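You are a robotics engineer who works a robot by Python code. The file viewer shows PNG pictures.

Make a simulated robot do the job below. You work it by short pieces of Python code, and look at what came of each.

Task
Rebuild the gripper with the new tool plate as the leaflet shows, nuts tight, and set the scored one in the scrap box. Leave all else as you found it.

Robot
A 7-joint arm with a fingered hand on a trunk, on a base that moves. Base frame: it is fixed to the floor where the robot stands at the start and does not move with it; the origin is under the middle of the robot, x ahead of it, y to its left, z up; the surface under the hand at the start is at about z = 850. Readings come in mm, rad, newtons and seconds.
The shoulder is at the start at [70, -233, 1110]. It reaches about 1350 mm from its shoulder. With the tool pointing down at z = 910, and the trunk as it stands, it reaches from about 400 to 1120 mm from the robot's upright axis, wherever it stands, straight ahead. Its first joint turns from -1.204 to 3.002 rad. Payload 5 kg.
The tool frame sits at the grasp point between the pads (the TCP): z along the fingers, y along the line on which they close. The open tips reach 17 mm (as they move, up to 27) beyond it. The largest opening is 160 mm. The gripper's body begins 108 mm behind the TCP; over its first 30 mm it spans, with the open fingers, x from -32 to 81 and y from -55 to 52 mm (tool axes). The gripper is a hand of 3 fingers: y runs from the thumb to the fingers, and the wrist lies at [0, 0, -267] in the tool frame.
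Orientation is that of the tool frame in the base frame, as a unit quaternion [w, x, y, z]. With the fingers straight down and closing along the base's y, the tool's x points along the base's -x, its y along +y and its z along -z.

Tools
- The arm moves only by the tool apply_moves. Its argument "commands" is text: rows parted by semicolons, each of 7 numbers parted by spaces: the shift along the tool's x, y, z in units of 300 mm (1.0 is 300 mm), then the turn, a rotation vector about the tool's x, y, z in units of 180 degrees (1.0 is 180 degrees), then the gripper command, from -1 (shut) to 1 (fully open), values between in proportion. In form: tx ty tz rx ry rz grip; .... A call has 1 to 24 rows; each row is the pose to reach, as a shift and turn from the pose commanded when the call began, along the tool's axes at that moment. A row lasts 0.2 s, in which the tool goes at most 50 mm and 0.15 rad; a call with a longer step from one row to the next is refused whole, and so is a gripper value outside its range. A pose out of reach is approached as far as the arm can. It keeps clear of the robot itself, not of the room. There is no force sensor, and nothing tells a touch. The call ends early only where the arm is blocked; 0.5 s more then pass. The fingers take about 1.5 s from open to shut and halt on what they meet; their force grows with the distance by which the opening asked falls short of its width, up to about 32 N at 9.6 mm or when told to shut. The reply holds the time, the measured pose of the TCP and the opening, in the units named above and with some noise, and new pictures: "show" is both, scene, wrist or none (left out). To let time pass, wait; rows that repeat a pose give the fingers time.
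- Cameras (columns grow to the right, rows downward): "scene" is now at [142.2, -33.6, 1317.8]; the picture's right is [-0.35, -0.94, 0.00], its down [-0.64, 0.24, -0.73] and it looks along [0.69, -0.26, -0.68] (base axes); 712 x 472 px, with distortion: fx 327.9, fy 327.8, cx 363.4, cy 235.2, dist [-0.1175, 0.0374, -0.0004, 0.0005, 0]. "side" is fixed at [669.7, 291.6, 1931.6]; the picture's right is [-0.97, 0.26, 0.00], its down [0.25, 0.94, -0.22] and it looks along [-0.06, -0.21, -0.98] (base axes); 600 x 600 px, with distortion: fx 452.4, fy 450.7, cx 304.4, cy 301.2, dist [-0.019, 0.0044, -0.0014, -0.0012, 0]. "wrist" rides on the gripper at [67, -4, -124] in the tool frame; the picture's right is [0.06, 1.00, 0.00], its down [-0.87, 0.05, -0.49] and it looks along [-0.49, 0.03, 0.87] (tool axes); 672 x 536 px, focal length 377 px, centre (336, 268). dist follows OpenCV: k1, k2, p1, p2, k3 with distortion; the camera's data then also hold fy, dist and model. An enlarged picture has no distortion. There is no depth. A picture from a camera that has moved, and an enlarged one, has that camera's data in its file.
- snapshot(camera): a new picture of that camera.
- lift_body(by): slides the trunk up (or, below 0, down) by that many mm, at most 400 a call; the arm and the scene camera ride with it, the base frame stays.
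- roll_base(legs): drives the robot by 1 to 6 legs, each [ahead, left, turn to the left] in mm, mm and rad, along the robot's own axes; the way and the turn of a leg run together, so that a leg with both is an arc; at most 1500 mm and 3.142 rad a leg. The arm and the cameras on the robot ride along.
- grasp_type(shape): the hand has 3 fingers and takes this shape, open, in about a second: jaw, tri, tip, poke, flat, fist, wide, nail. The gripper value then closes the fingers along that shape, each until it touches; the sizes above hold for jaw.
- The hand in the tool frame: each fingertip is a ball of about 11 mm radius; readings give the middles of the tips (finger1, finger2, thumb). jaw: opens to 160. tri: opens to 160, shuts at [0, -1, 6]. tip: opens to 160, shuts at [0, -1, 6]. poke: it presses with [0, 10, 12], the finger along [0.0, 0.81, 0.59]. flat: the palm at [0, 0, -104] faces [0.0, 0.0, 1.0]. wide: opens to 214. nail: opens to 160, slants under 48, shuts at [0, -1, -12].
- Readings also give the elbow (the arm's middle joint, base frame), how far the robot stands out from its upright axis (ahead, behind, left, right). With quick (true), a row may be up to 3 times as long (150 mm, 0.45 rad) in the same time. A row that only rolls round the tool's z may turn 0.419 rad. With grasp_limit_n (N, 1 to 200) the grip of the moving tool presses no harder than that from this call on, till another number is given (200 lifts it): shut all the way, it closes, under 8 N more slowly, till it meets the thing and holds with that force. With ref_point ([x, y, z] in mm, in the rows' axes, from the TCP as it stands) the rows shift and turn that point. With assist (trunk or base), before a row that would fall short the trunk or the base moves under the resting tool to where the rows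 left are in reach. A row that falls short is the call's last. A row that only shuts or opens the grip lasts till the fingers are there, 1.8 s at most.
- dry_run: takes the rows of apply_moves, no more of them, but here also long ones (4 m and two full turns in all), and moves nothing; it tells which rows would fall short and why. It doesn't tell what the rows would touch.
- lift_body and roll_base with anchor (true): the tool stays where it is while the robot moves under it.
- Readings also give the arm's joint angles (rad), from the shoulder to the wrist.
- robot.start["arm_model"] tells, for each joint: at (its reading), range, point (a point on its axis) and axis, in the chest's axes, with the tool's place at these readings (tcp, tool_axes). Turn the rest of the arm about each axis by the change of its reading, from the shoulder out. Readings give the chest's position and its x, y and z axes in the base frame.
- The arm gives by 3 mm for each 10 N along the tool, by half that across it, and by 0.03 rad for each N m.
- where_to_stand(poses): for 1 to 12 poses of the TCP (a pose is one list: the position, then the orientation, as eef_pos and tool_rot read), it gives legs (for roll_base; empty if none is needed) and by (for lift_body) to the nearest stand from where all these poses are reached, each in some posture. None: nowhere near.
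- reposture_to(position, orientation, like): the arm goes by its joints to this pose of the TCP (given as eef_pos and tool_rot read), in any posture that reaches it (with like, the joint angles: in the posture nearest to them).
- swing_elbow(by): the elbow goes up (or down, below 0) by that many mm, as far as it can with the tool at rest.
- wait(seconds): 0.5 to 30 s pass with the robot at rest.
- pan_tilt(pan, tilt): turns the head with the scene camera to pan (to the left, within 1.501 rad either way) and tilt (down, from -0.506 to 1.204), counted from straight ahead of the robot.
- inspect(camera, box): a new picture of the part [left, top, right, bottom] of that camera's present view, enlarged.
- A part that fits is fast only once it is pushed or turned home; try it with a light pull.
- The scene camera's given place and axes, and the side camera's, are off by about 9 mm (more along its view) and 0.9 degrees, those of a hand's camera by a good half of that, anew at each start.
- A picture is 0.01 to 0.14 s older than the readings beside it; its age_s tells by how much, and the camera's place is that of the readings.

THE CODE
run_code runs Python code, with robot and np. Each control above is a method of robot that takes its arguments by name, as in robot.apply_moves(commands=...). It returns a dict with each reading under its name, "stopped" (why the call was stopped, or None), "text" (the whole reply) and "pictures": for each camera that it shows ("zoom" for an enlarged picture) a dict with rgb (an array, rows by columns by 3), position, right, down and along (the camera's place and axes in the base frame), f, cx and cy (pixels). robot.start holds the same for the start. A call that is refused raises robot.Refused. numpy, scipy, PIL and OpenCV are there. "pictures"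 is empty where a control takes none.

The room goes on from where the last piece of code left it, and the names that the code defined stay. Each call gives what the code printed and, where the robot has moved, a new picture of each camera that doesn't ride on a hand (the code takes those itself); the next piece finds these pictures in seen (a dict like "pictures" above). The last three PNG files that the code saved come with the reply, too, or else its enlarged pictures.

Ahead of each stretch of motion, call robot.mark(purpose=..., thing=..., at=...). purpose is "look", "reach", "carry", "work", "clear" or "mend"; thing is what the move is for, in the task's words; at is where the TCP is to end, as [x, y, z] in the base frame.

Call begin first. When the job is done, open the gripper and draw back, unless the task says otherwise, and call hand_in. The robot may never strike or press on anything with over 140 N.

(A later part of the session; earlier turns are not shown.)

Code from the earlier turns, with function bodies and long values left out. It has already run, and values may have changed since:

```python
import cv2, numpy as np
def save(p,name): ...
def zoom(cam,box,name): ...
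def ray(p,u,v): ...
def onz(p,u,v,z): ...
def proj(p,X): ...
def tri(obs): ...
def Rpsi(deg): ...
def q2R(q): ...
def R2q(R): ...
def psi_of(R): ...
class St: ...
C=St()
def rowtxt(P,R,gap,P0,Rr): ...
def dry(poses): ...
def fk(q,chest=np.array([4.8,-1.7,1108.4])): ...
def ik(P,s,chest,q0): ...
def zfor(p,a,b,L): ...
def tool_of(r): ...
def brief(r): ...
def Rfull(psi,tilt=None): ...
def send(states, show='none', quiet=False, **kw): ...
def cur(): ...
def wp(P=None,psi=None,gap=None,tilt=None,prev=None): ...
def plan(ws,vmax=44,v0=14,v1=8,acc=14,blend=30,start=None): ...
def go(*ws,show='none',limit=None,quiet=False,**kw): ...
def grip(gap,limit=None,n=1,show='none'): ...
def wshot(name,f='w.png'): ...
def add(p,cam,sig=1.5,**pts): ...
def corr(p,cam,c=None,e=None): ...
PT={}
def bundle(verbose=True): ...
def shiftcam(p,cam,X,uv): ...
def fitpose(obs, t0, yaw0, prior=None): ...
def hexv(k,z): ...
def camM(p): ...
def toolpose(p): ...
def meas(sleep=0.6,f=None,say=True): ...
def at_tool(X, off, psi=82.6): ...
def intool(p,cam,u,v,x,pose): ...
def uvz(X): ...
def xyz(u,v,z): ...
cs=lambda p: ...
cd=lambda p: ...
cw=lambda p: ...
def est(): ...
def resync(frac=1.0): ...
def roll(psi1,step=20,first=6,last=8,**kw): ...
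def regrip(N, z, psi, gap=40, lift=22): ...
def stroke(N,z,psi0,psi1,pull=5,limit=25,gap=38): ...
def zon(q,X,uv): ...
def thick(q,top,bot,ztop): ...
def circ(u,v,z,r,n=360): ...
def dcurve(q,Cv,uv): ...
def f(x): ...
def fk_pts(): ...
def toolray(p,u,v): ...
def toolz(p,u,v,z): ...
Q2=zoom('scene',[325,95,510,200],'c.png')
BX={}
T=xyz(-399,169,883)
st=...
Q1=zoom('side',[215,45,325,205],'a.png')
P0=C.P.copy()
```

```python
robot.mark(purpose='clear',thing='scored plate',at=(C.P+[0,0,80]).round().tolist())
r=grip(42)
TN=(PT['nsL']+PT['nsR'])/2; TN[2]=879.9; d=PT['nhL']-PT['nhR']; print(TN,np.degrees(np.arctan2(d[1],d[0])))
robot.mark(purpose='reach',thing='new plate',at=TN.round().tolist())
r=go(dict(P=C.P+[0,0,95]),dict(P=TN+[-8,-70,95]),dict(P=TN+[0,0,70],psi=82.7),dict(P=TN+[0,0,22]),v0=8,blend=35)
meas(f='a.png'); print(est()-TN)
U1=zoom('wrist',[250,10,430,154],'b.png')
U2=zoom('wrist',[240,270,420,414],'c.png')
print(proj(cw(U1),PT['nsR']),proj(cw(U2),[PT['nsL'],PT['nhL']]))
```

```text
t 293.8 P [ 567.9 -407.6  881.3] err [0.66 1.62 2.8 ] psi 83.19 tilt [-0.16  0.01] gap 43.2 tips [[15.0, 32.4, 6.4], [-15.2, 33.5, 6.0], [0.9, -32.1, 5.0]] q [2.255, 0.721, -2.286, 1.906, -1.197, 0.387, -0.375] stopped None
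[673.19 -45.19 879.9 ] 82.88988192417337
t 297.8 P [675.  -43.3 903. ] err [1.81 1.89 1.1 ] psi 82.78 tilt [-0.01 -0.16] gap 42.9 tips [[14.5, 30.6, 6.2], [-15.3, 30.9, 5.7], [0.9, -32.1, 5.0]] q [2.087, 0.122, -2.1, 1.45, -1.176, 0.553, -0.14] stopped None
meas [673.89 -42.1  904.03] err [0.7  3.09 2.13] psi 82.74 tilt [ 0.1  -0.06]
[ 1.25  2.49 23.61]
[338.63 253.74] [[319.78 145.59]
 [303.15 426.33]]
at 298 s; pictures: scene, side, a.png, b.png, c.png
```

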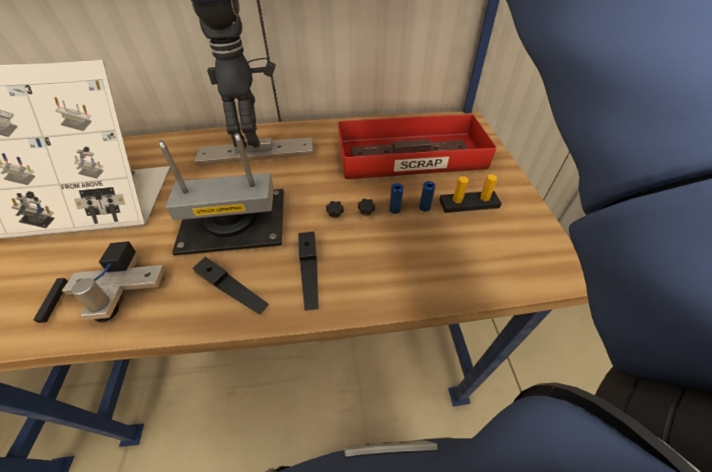

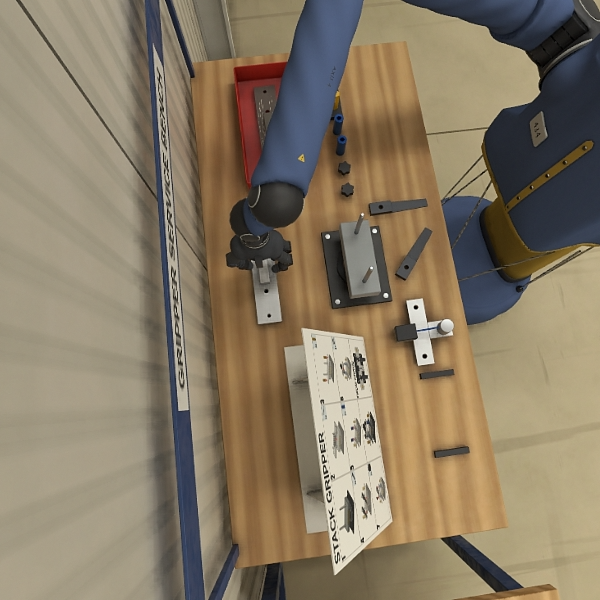

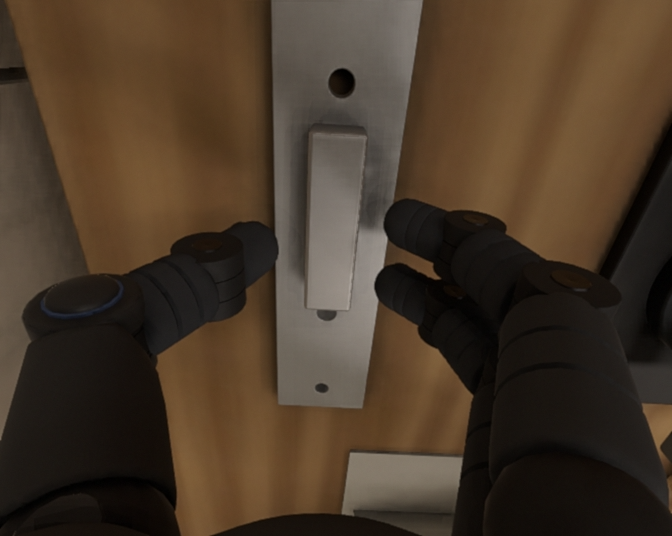

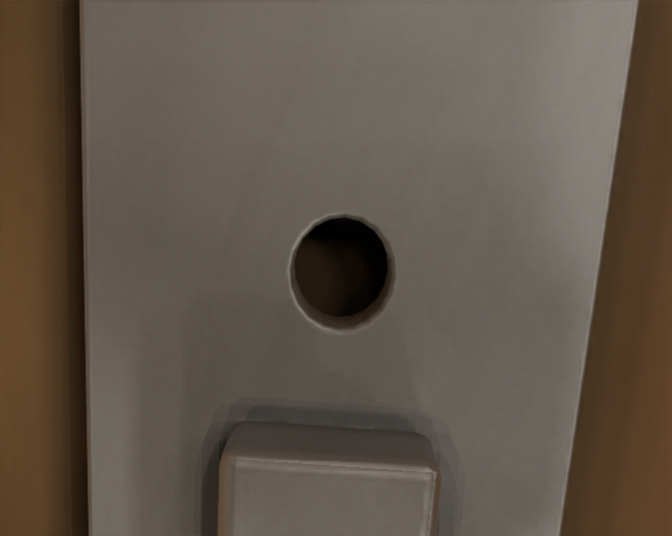

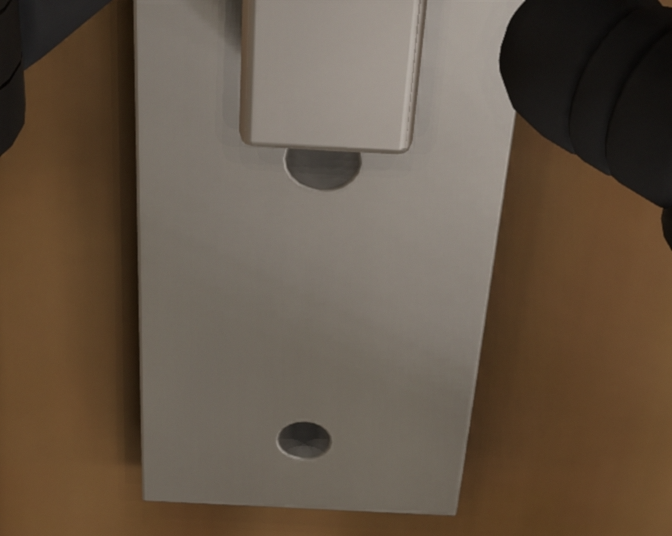

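```python
zt=est()[2]-859.1
a=toolz(U1,342,272,zt); b=toolz(U2,322.5,162,zt); c=toolz(U2,303.5,440,zt); print(a,b,c,np.linalg.norm(a-b),np.linalg.norm(a-c),np.degrees(np.arctan2((a-c)[1],(a-c)[0])))
mid=(a+b)/2; dw=C.mR@np.array([mid[0],mid[1]-0.0,0]); print('shift',dw)
T=C.P+dw; T[2]=C.P[2]-(est()[2]-879.9)
r=go(dict(P=T,gap=40),v0=8,v1=3,acc=5); meas(); print(est()-TN)
r=grip(0,limit=200); meas(f='a.png'); print(est()-TN)
```

```text
[61.53  0.77 44.41] [-59.5    1.01  44.41] [-121.35    1.03   44.41] 121.02690894563271 182.88015427427032 -0.08298536033009479
shift [-1.01 -0.89 -0.  ]
t 299.1 P [671.  -43.7 878.9] err [-1.18  2.38  0.61] psi 82.78 tilt [-0.01 -0.16] gap 40.4 tips [[14.8, 31.4, 6.8], [-15.3, 30.9, 5.7], [0.1, -31.2, 5.1]] q [2.059, 0.127, -2.1, 1.464, -1.162, 0.522, -0.126] stopped None
meas [671.36 -43.28 877.89] err [-0.82  2.81 -0.39] psi 82.70 tilt [ 0.07 -0.12]
[-2.01  1.7  -1.5 ]
t 300.1 P [670.9 -43.6 879.1] err [-1.28  2.48  0.81] psi 82.78 tilt [ 0.08 -0.09] gap 32.7 tips [[14.4, 28.0, 7.2], [-14.7, 29.0, 6.7], [0.7, -27.5, 5.5]] q [2.059, 0.127, -2.1, 1.463, -1.162, 0.524, -0.127] stopped None
meas [671.24 -43.24 878.11] err [-0.94  2.85 -0.18] psi 82.73 tilt [ 0.09 -0.03]
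[-2.12  1.77 -1.3 ]
at 300 s; pictures: scene, side, a.png
```

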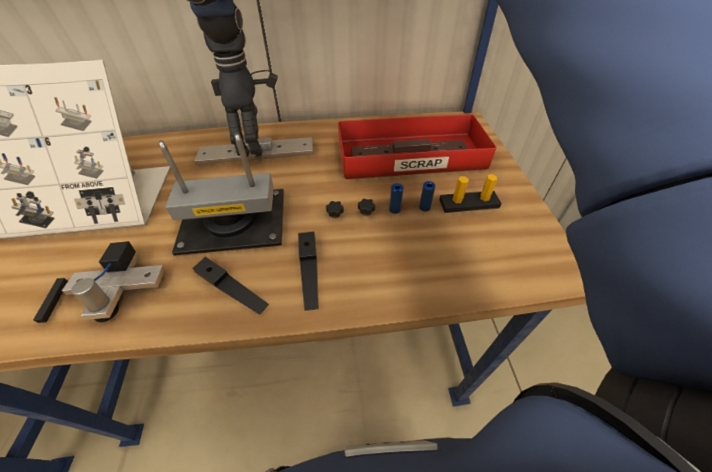

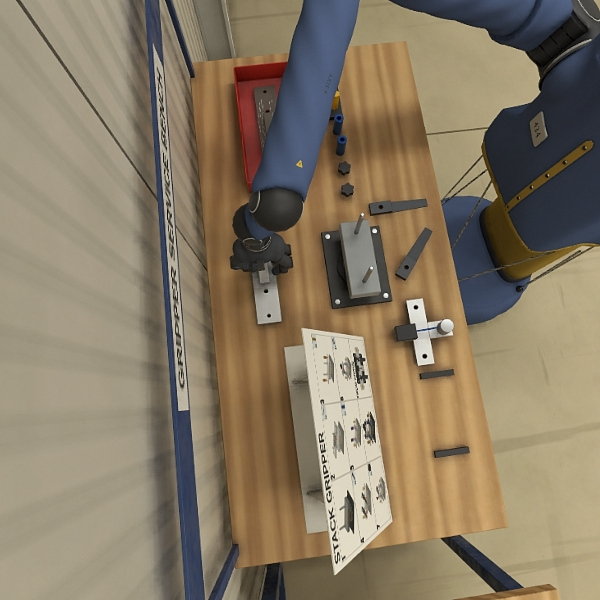

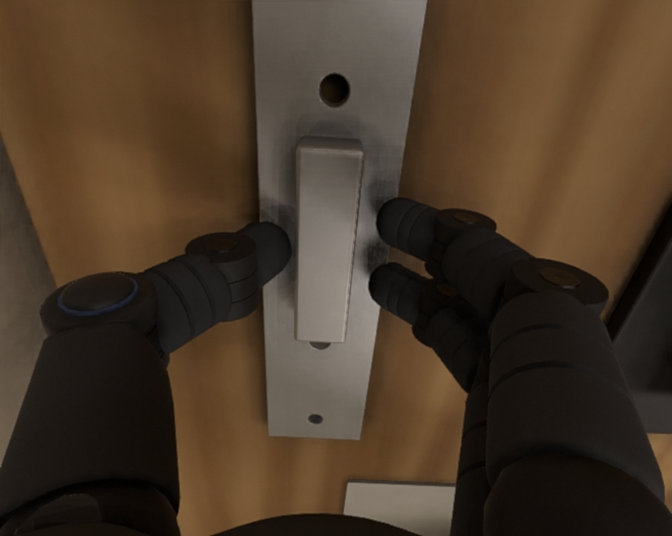

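```python
P1=C.P+[1.0,-0.5,2.5]
r=send([wp(gap=39),wp(P1,gap=39),wp(P1,gap=0)],grasp_limit_n=200); meas(f='a.png'); print(est()-TN)
```

```text
t 303.1 P [672.9 -45.7 881.1] err [-0.28  0.88  0.31] psi 82.87 tilt [ 0.08 -0.09] gap 22.4 tips [[14.9, 19.9, 4.1], [-15.2, 19.2, 5.9], [0.1, -20.2, 3.4]] q [2.063, 0.129, -2.1, 1.463, -1.164, 0.525, -0.131] stopped None
meas [672.17 -44.96 880.5 ] err [-1.01  1.63 -0.29] psi 82.81 tilt [0.17 0.01]
[-0.66 -0.14  0.9 ]
at 303 s; pictures: scene, side, a.png
```

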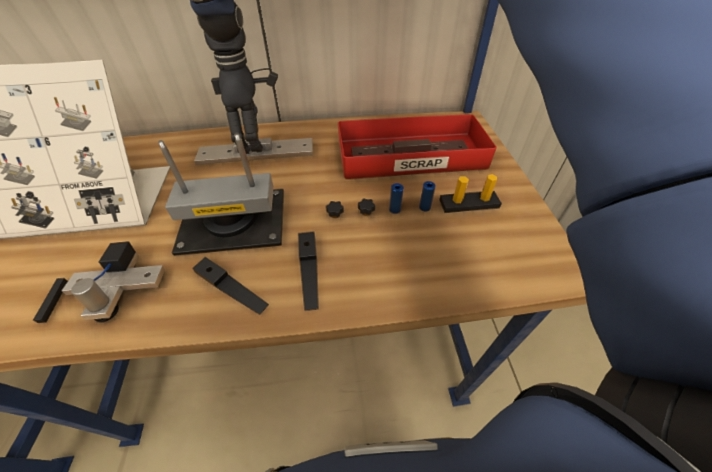

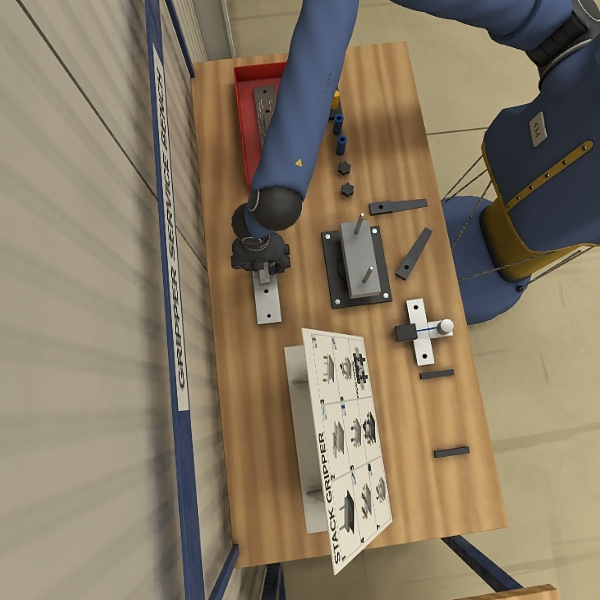

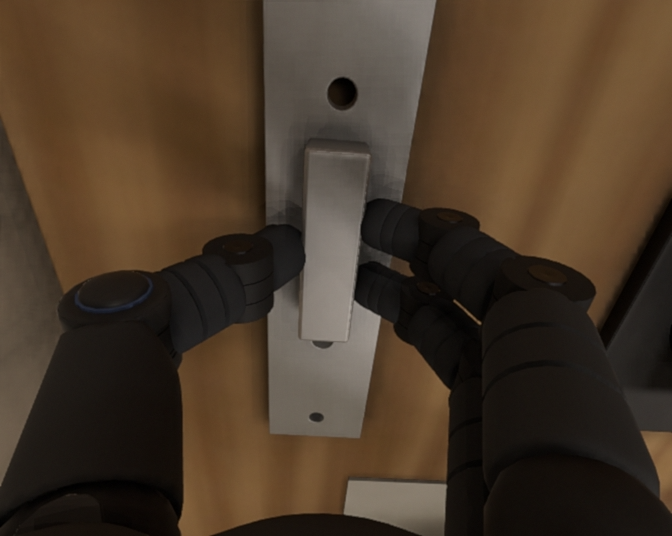

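```python
T=xyz(0,1.0,1078)
robot.mark(purpose='carry',thing='new plate',at=xyz(0,1,966).round().tolist())
P0=C.P.copy()
r=send([wp(P0+[0,0,d]) for d in (3,9,18)],quiet=True); print(r['finger_gap'],r['fingertips'])
assert r['finger_gap']>18
r=go(dict(P=P0+[0,0,70]),dict(P=xyz(-10,130,1098)),dict(P=T+[0,0,24]),dict(P=T),v0=16,acc=8,vmax=38,blend=40,v1=4)
meas(f='a.png'); print(uvz(est()))
U1=zoom('wrist',[285,50,397,140],'b.png')
U3=zoom('scene',[110,90,300,200],'c.png')
```

```text
22.2 [[14.9, 19.9, 4.1], [-15.2, 19.2, 5.9], [0.1, -20.2, 3.4]]
t 308.1 P [ 447.3    6.8 1078.1] err [-2.57 -0.7   0.1 ] psi 82.78 tilt [-0.01 -0.16] gap 21.8 tips [[14.7, 21.2, 3.8], [-15.2, 19.2, 5.9], [0.1, -20.2, 3.4]] q [2.402, 0.178, -1.894, 1.857, -1.169, 0.73, 0.251] stopped None
meas [ 448.83    6.47 1077.04] err [-1.03 -1.02 -0.96] psi 82.71 tilt [ 0.19 -0.2 ]
[  -1.07   -0.68 1077.57]
at 308 s; pictures: scene, side, a.png, b.png, c.png
```

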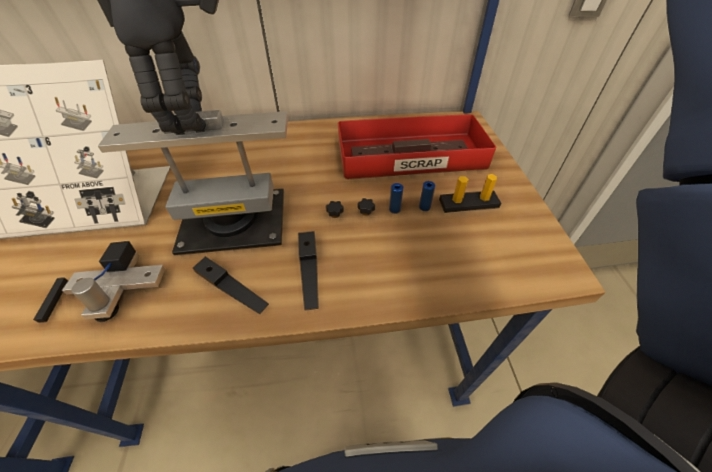

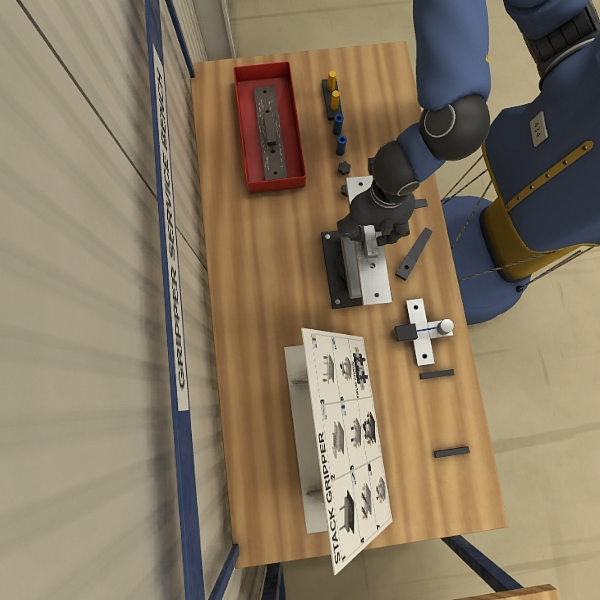

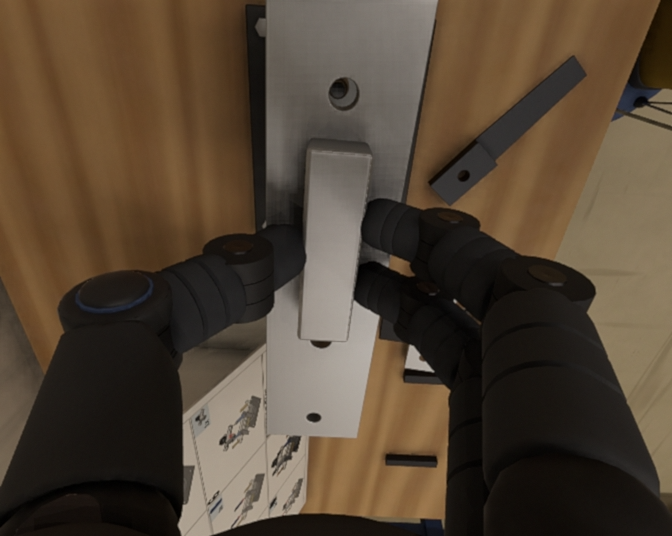

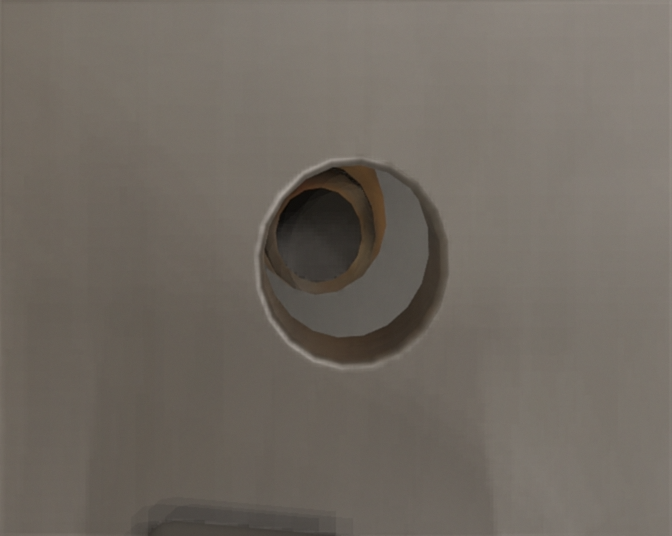

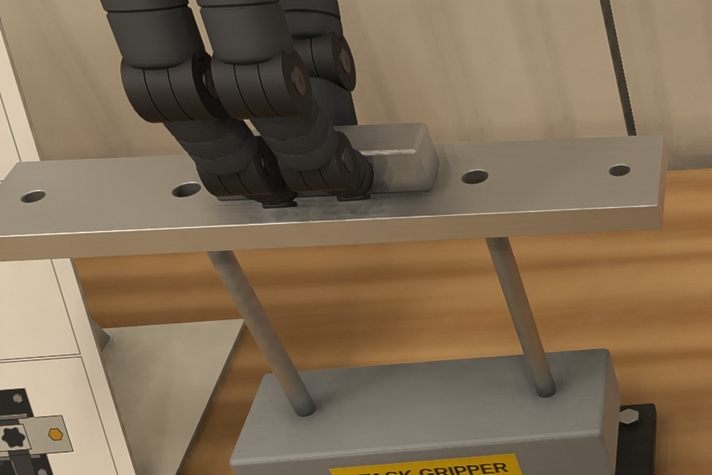

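```python
U2=zoom('wrist',[255,325,385,445],'a.png')
U4=zoom('side',[350,245,400,305],'b.png')
h=toolz(U1,351,263,21.6); s=toolz(U1,319,235,est()[2]-1038.1); print('hole',h,'stud',s,'stud-hole',s-h)
print('hole dia',np.linalg.norm(toolz(U1,255,258,21.6)-toolz(U1,447,268,21.6)))
```

```text
hole [59.44  1.41 21.6 ] stud [59.41 -0.56 39.47] stud-hole [-0.03 -1.96 17.87]
hole dia 12.011768479291552
at 308 s; pictures: a.png, b.png
```

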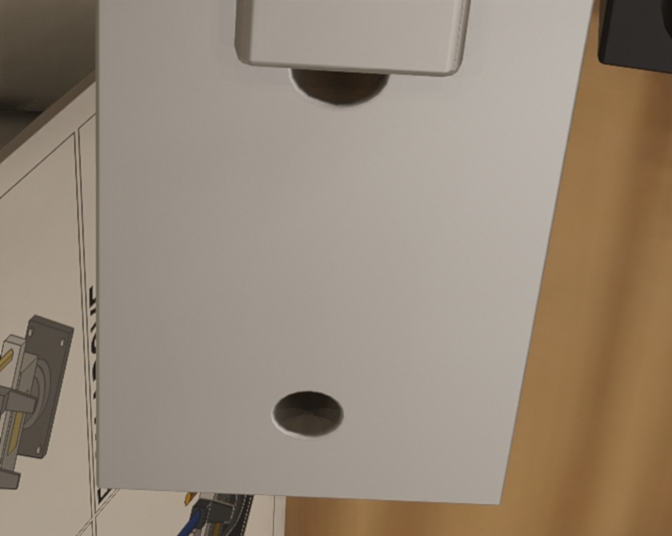

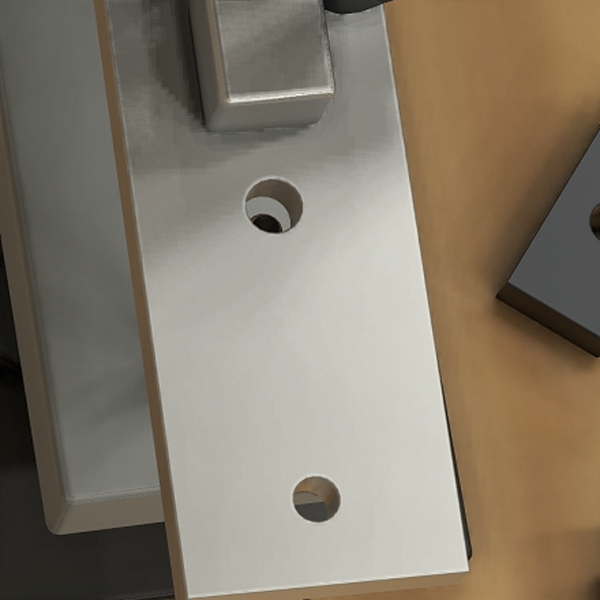

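```python
import inspect as _i
print(C.P,C.psi,C.gap,C.tilt, uvz(C.P))
for nm,p in [('pinhole',(307.5,414.5)),('c1',(99,487)),('c2',(500,504)),('stud',(339,75))]:
    print(nm, toolz(U2,p[0],p[1],21.6))
```

```text
[ 449.87    7.5  1078.  ] 82.7 0.0 [0. 0.] [  -0.    1. 1078.]
pinhole [-122.2   -2.8   21.6]
c1 [-139.78  -31.73   21.6 ]
c2 [-139.45   25.39   21.6 ]
stud [-61.19  -1.37  21.6 ]
at 308 s; pictures: none, as the robot has not moved
```

```python
r=meas(0.3,f='w.png')
Z1=zoom('scene',[230,150,470,310],'z1.png')
Z2=zoom('side',[300,330,520,550],'z2.png')
print(C.mP,uvz(C.mP))
```

```text
meas [ 448.83    6.47 1077.04] err [-1.03 -1.02 -0.96] psi 82.71 tilt [ 0.19 -0.2 ]
[ 448.83    6.47 1077.04] [  -1.14    0.1  1077.04]
at 308 s; pictures: w.png, z1.png, z2.png
```

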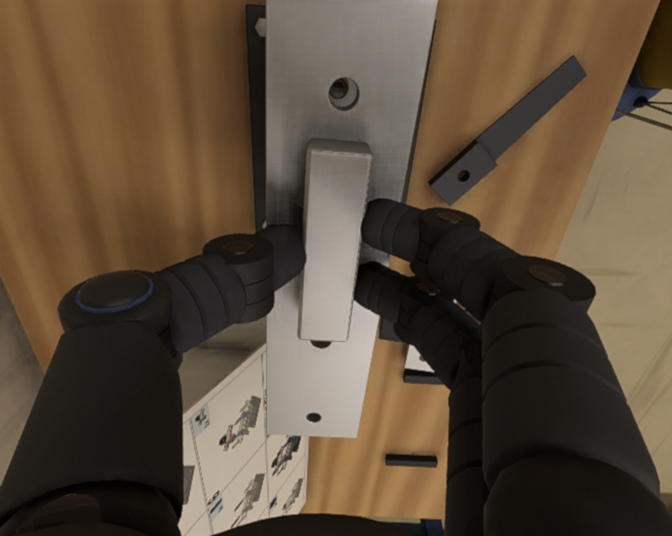

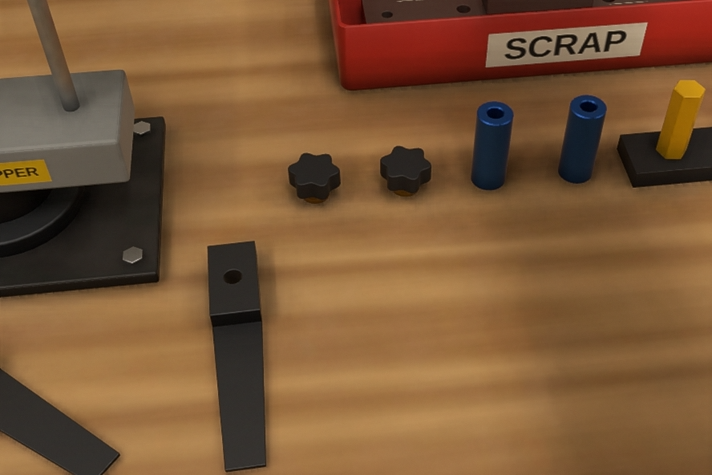

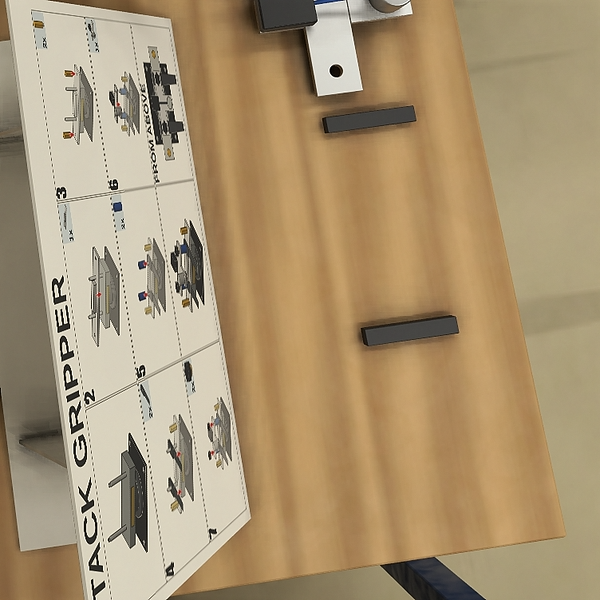

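```python
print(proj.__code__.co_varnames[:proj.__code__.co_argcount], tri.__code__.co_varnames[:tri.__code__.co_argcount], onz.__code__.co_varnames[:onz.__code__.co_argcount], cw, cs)
S=robot.snapshot(camera='scene')['pictures']['scene']; D=robot.snapshot(camera='side')['pictures']['side']
save(S,'s.png') if save.__code__.co_argcount==2 else None
save(D,'d.png')
```

```text
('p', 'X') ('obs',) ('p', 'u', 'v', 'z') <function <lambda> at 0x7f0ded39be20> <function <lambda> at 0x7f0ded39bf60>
at 308 s; pictures: s.png, d.png
```

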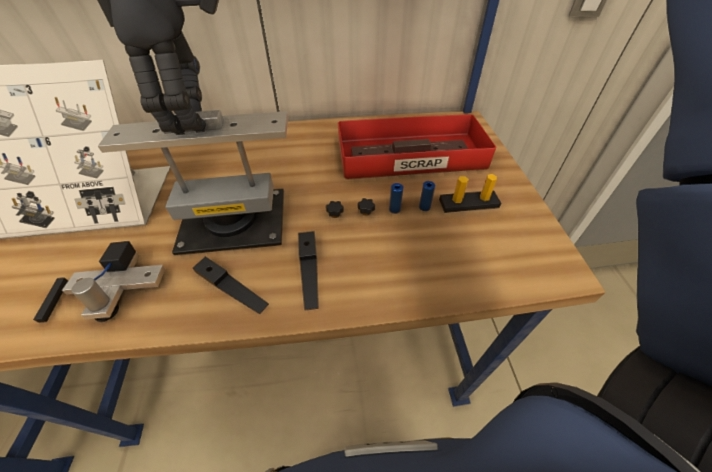

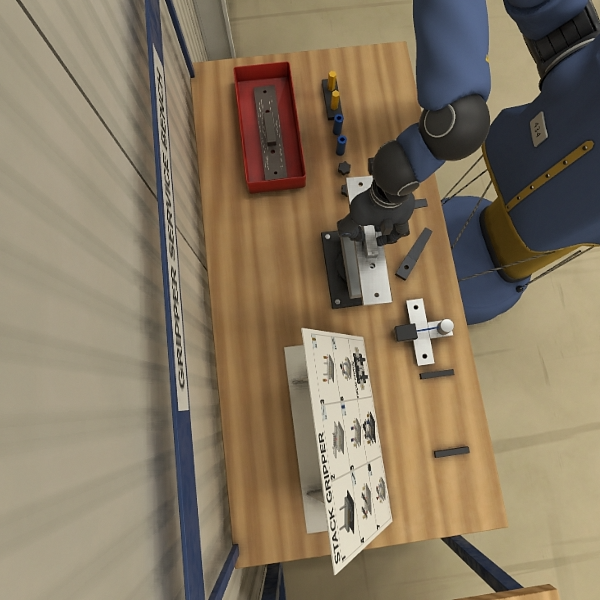

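```python
Z1=zoom('side',[353,246,393,286],'z1.png')
Z2=zoom('wrist',[305,60,385,124],'z2.png')
Z3=zoom('scene',[90,90,300,230],'z3.png')
for X in [PT['studL'],PT['studR']]:
    print(proj(cd(Z1),X), proj(cw(Z2),X), proj(cs(Z3),X))
```

```text
[274.18 329.15] [ 167.9 2186.3] [256.8 183.1]
[ 137.66 -474.14] [290.48 258.85] [509.85 167.  ]
at 308 s; pictures: z1.png, z2.png, z3.png
```

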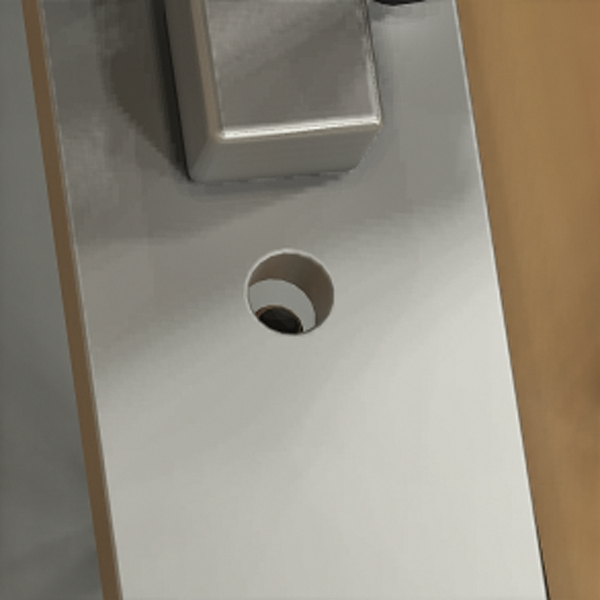

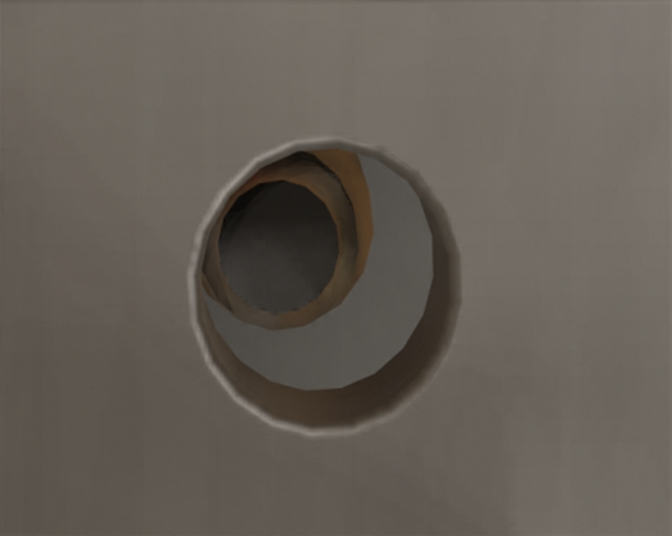

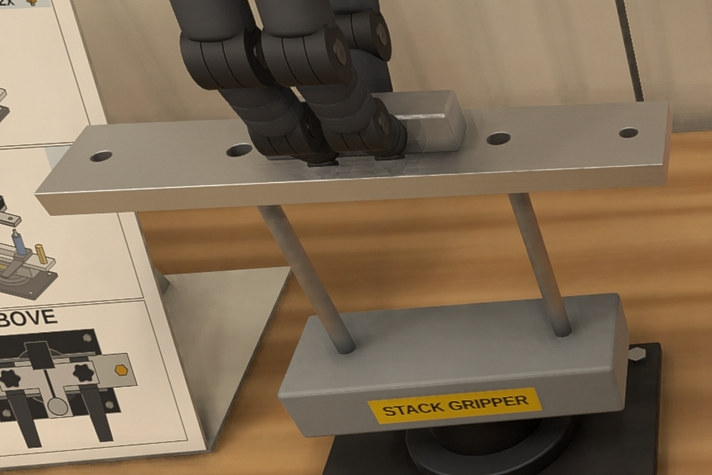

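```python
zt=C.mP[2]-21.6
hL=onz(cd(Z1),290.5,291.5,zt); sL=onz(cd(Z1),278,327,1038.1)
print(uvz(hL),uvz(sL),uvz(sL)-uvz(hL))
hR=onz(cw(Z2),326,286,zt); sR=onz(cw(Z2),279,247,1038.1)
print(uvz(hR),uvz(sR),uvz(sR)-uvz(hR))
```

```text
[  59.79    0.48 1055.44] [  59.74   -0.55 1038.1 ] [ -0.05  -1.02 -17.34]
[ -60.53   -1.53 1055.44] [ -60.46    0.57 1038.1 ] [  0.07   2.1  -17.34]
at 308 s; pictures: none, as the robot has not moved
```

```python
robot.mark(purpose="carry",thing="new tool plate",at=list(xyz(0,1.5,966)))
go(dict(P=xyz(0,1.6,1075),psi=84.2),dict(P=xyz(0,1.6,1066),psi=84.2),v0=4,v1=4,vmax=5)
r=meas(0.4)
Z1=zoom('side',[353,246,393,286],'z1.png')
Z2=zoom('wrist',[305,60,385,124],'z2.png')
```

```text
t 309.2 P [ 449.4    7.  1064.6] err [-1.06 -0.42 -1.4 ] psi 84.25 tilt [0.08 0.08] gap 21.8 tips [[14.7, 21.2, 3.8], [-15.2, 19.2, 5.9], [0.1, -20.2, 3.4]] q [2.386, 0.178, -1.899, 1.862, -1.159, 0.714, 0.232] stopped None
meas [ 449.36    9.18 1066.12] err [-1.1   1.76  0.12] psi 84.24 tilt [0.19 0.11]
at 309 s; pictures: scene, side, z1.png, z2.png
```

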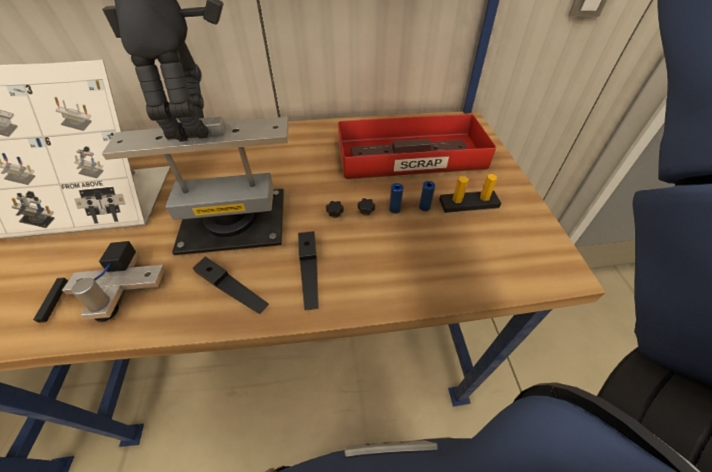

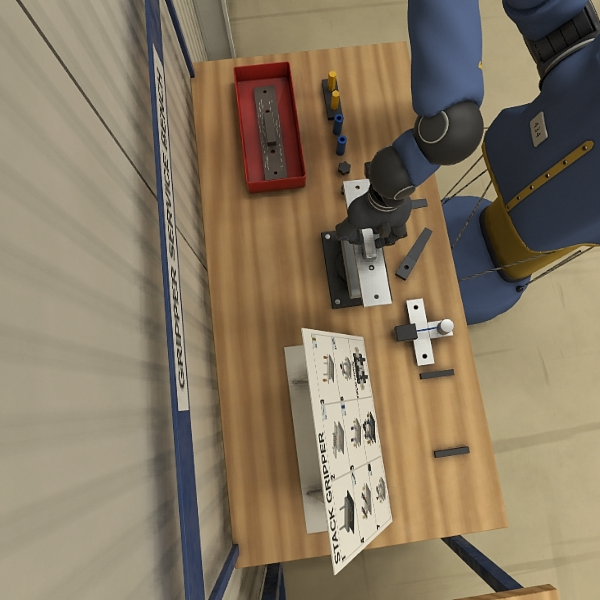

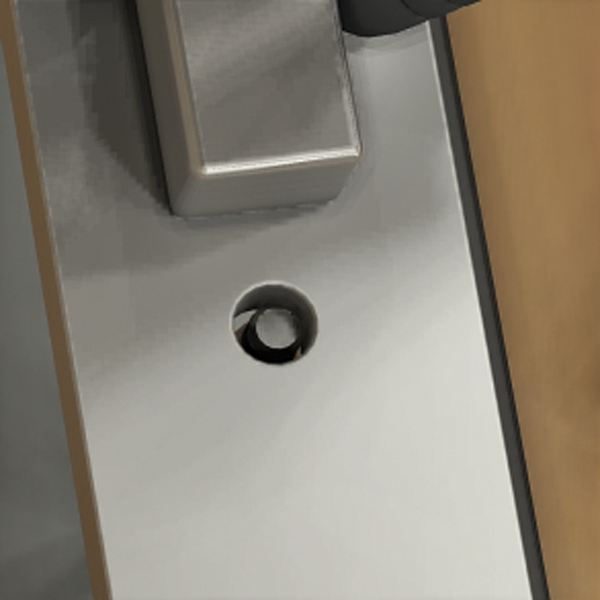

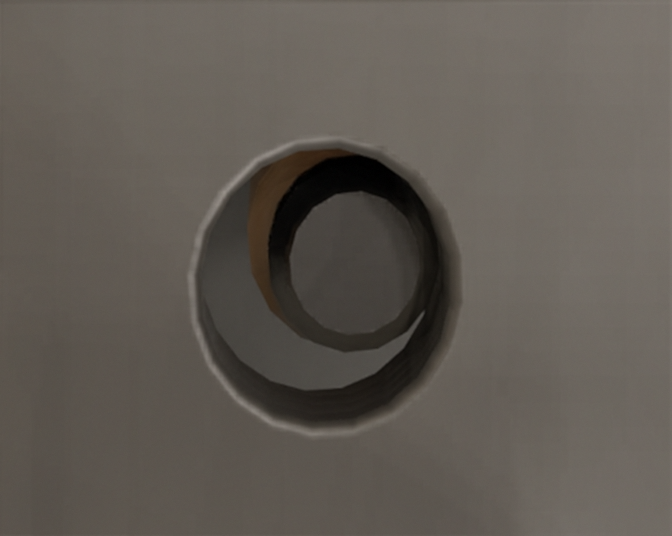

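```python
zt=1065.6-21.6
hL=onz(cd(Z1),274.5,323.5,zt); sL=onz(cd(Z1),276.5,328.5,1038.1)
print(uvz(hL),uvz(sL),uvz(sL)-uvz(hL))
hR=onz(cw(Z2),326,286,zt); sR=onz(cw(Z2),356,262,1038.1)
print(uvz(hR),uvz(sR),uvz(sR)-uvz(hR))
```

```text
[  60.81    1.05 1044.  ] [  59.92   -0.3  1038.1 ] [-0.89 -1.36 -5.9 ]
[ -57.76    0.11 1044.  ] [ -58.33   -1.32 1038.1 ] [-0.57 -1.43 -5.9 ]
at 309 s; pictures: none, as the robot has not moved
```

```python
go(dict(P=xyz(-0.6,0.4,1064),psi=84.2),dict(P=xyz(-0.6,0.4,1046),psi=84.2),v0=2.5,v1=5,vmax=5,acc=2)
r=meas(0.3)
Z1=zoom('side',[351,250,391,290],'z1.png')
Z2=zoom('wrist',[305,60,385,124],'z2.png')
```

```text
t 310.6 P [ 449.2    6.4 1045.5] err [ 0.   -0.57 -0.5 ] psi 84.25 tilt [0. 0.] gap 21.8 tips [[14.7, 21.2, 3.8], [-15.2, 19.2, 5.9], [0.1, -20.2, 3.4]] q [2.368, 0.175, -1.909, 1.881, -1.138, 0.684, 0.255] stopped None
meas [ 450.18    8.26 1045.9 ] err [ 0.99  1.28 -0.1 ] psi 84.24 tilt [0.09 0.15]
at 311 s; pictures: scene, side, z1.png, z2.png
```

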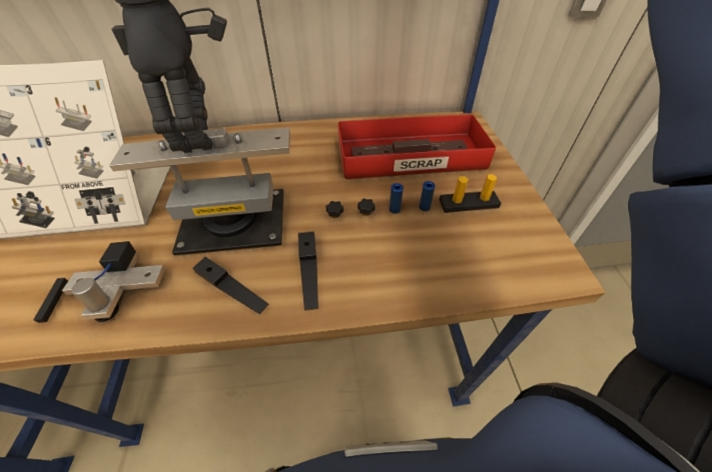

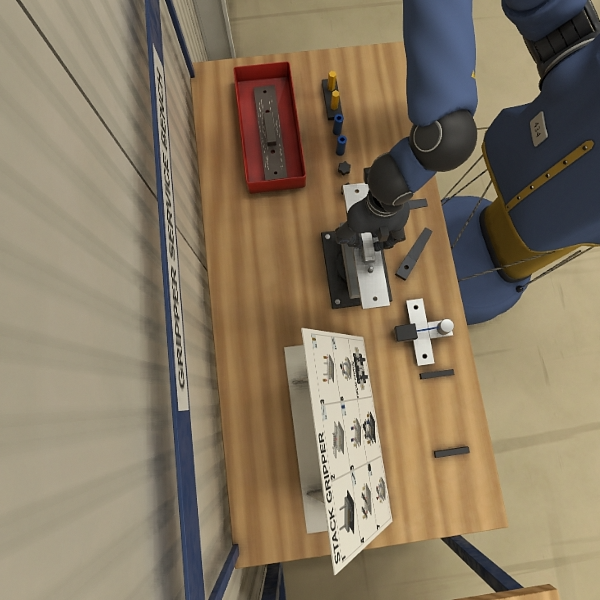

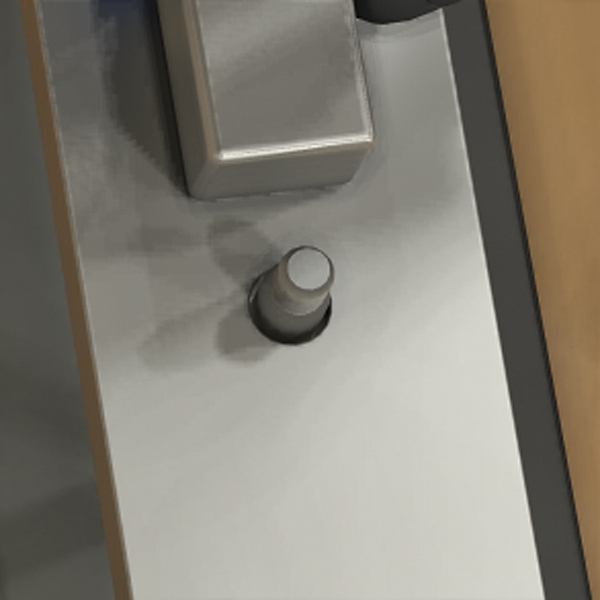

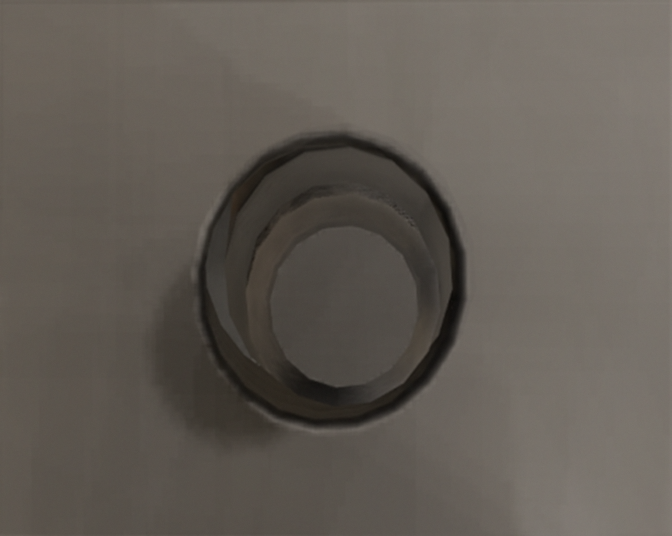

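```python
go(dict(P=xyz(-0.7,0.3,1005),psi=84.2),v0=8,v1=12,vmax=14,acc=4)
e=C.last['eef_pos'][2]-C.P[2]
if abs(e)<3:
    go(dict(P=xyz(-0.7,0.3,965.3),psi=84.2),v0=10,v1=3,vmax=12,acc=4)
r=meas(0.3,f='w.png')
Z3=zoom('scene',[120,130,300,250],'z3.png')
```

```text
t 311.8 P [ 450.     6.  1001.6] err [ 0.91 -0.89 -3.4 ] psi 84.16 tilt [ 0.32 -0.02] gap 22.1 tips [[15.1, 20.7, 5.4], [-15.2, 19.2, 5.9], [0.1, -20.2, 3.4]] q [2.313, 0.18, -1.918, 1.92, -1.117, 0.611, 0.286] stopped None
meas [ 449.74    6.38 1003.79] err [ 0.65 -0.5  -1.21] psi 84.22 tilt [0.33 0.14]
at 312 s; pictures: scene, side, w.png, z3.png
```

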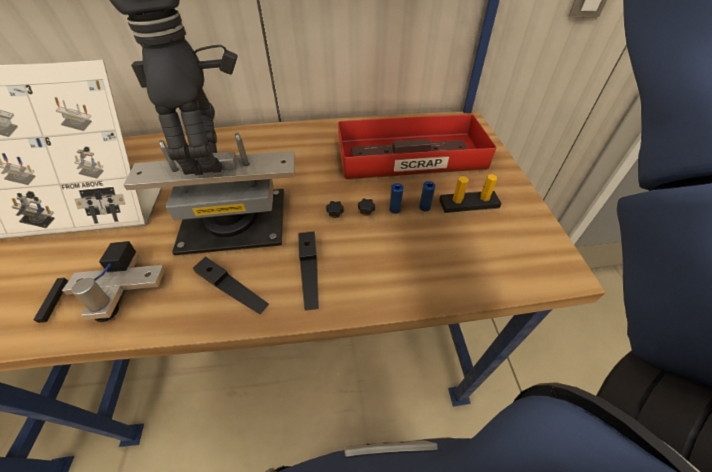

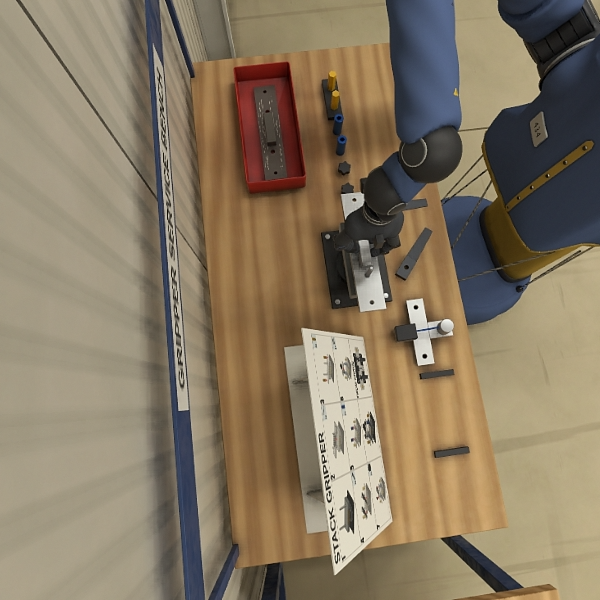

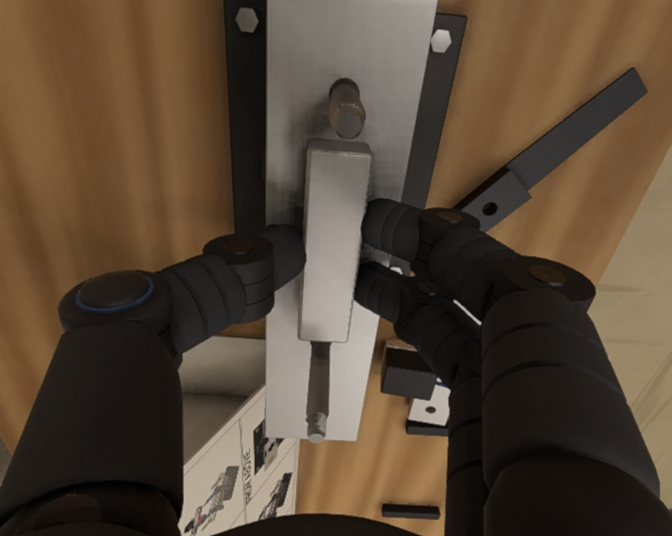

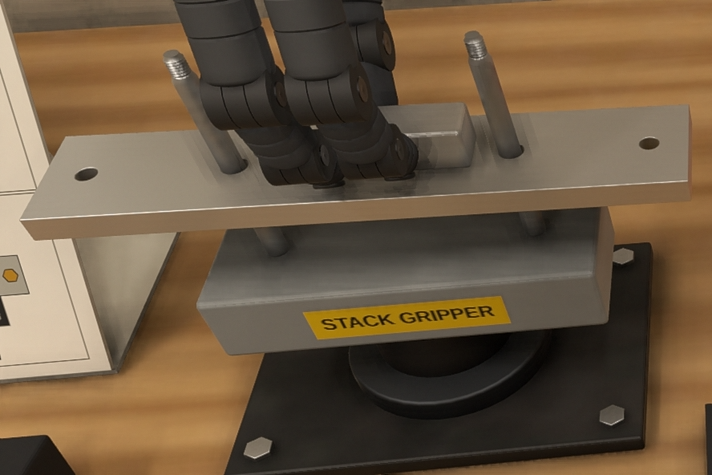

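```python
go(dict(P=xyz(-0.7,0.3,965.3),psi=84.2),v0=8,v1=3,vmax=11,acc=3)
r=meas(0.3)
Z3=zoom('scene',[120,130,300,250],'z3.png')
```

```text
t 313.2 P [449.2   7.3 966.8] err [0.11 0.41 1.5 ] psi 84.41 tilt [0.08 0.08] gap 22.2 tips [[15.1, 20.8, 4.2], [-15.2, 19.2, 5.9], [0.1, -20.2, 3.4]] q [2.276, 0.166, -1.943, 1.936, -1.087, 0.56, 0.305] stopped None
meas [448.36   8.68 967.23] err [-0.72  1.79  1.93] psi 84.29 tilt [0.28 0.09]
at 313 s; pictures: scene, side, z3.png
```

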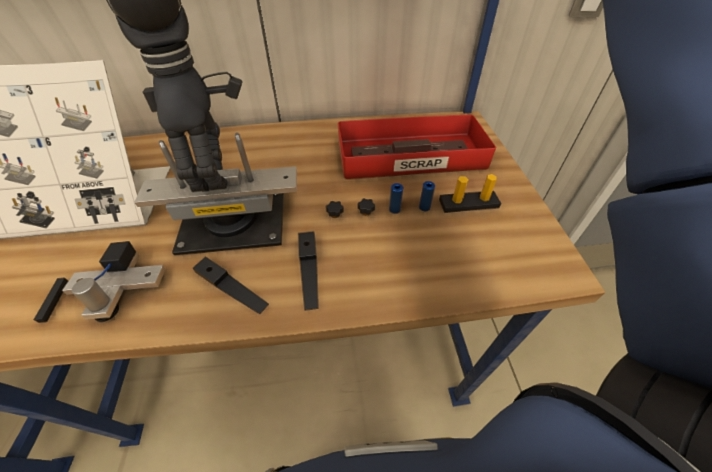

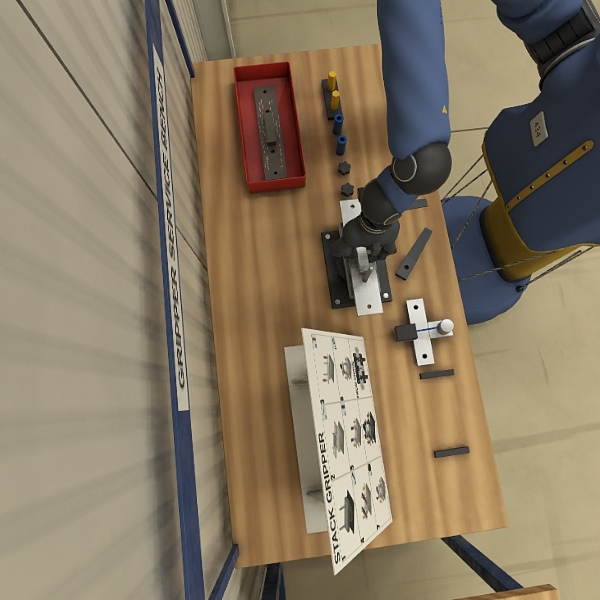

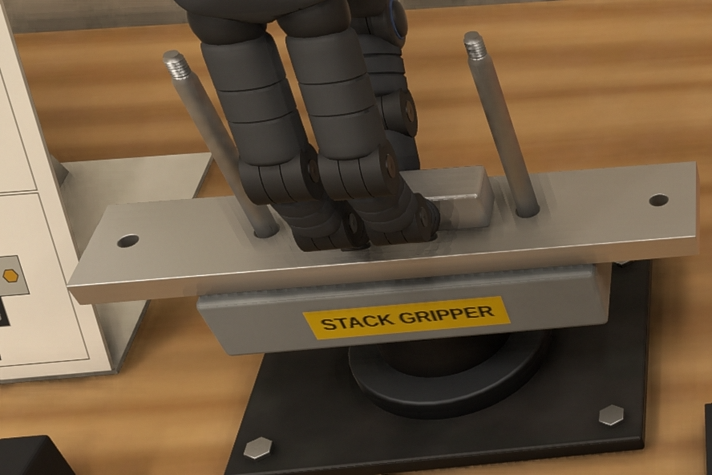

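```python
Z1=zoom('scene',[425,160,515,220],'z1.png')
Z2=zoom('side',[305,62,365,122],'z2.png')
for k in ['r1','r2']:
    X=np.array(PT[k]); 
    print(k,X,proj(cs(Z1),X),proj(cs(Z1),X+[0,0,54.5]),proj(cd(Z2),X),proj(cd(Z2),X+[0,0,54.5]))
print(hexv(0,0),hexv(1,0),hexv(2,54))
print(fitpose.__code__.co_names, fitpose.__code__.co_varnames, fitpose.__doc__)
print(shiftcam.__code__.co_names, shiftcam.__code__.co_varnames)
```

```text
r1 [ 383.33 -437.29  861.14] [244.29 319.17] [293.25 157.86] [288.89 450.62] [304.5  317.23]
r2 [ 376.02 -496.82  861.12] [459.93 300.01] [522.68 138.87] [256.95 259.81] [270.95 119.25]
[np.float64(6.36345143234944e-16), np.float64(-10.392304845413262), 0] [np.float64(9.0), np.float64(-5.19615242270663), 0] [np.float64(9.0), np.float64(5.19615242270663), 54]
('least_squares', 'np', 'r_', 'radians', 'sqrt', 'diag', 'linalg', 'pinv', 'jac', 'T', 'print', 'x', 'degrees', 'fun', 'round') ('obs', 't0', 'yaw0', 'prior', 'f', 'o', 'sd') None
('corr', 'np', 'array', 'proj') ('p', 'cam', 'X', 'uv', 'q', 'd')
at 313 s; pictures: z1.png, z2.png
```

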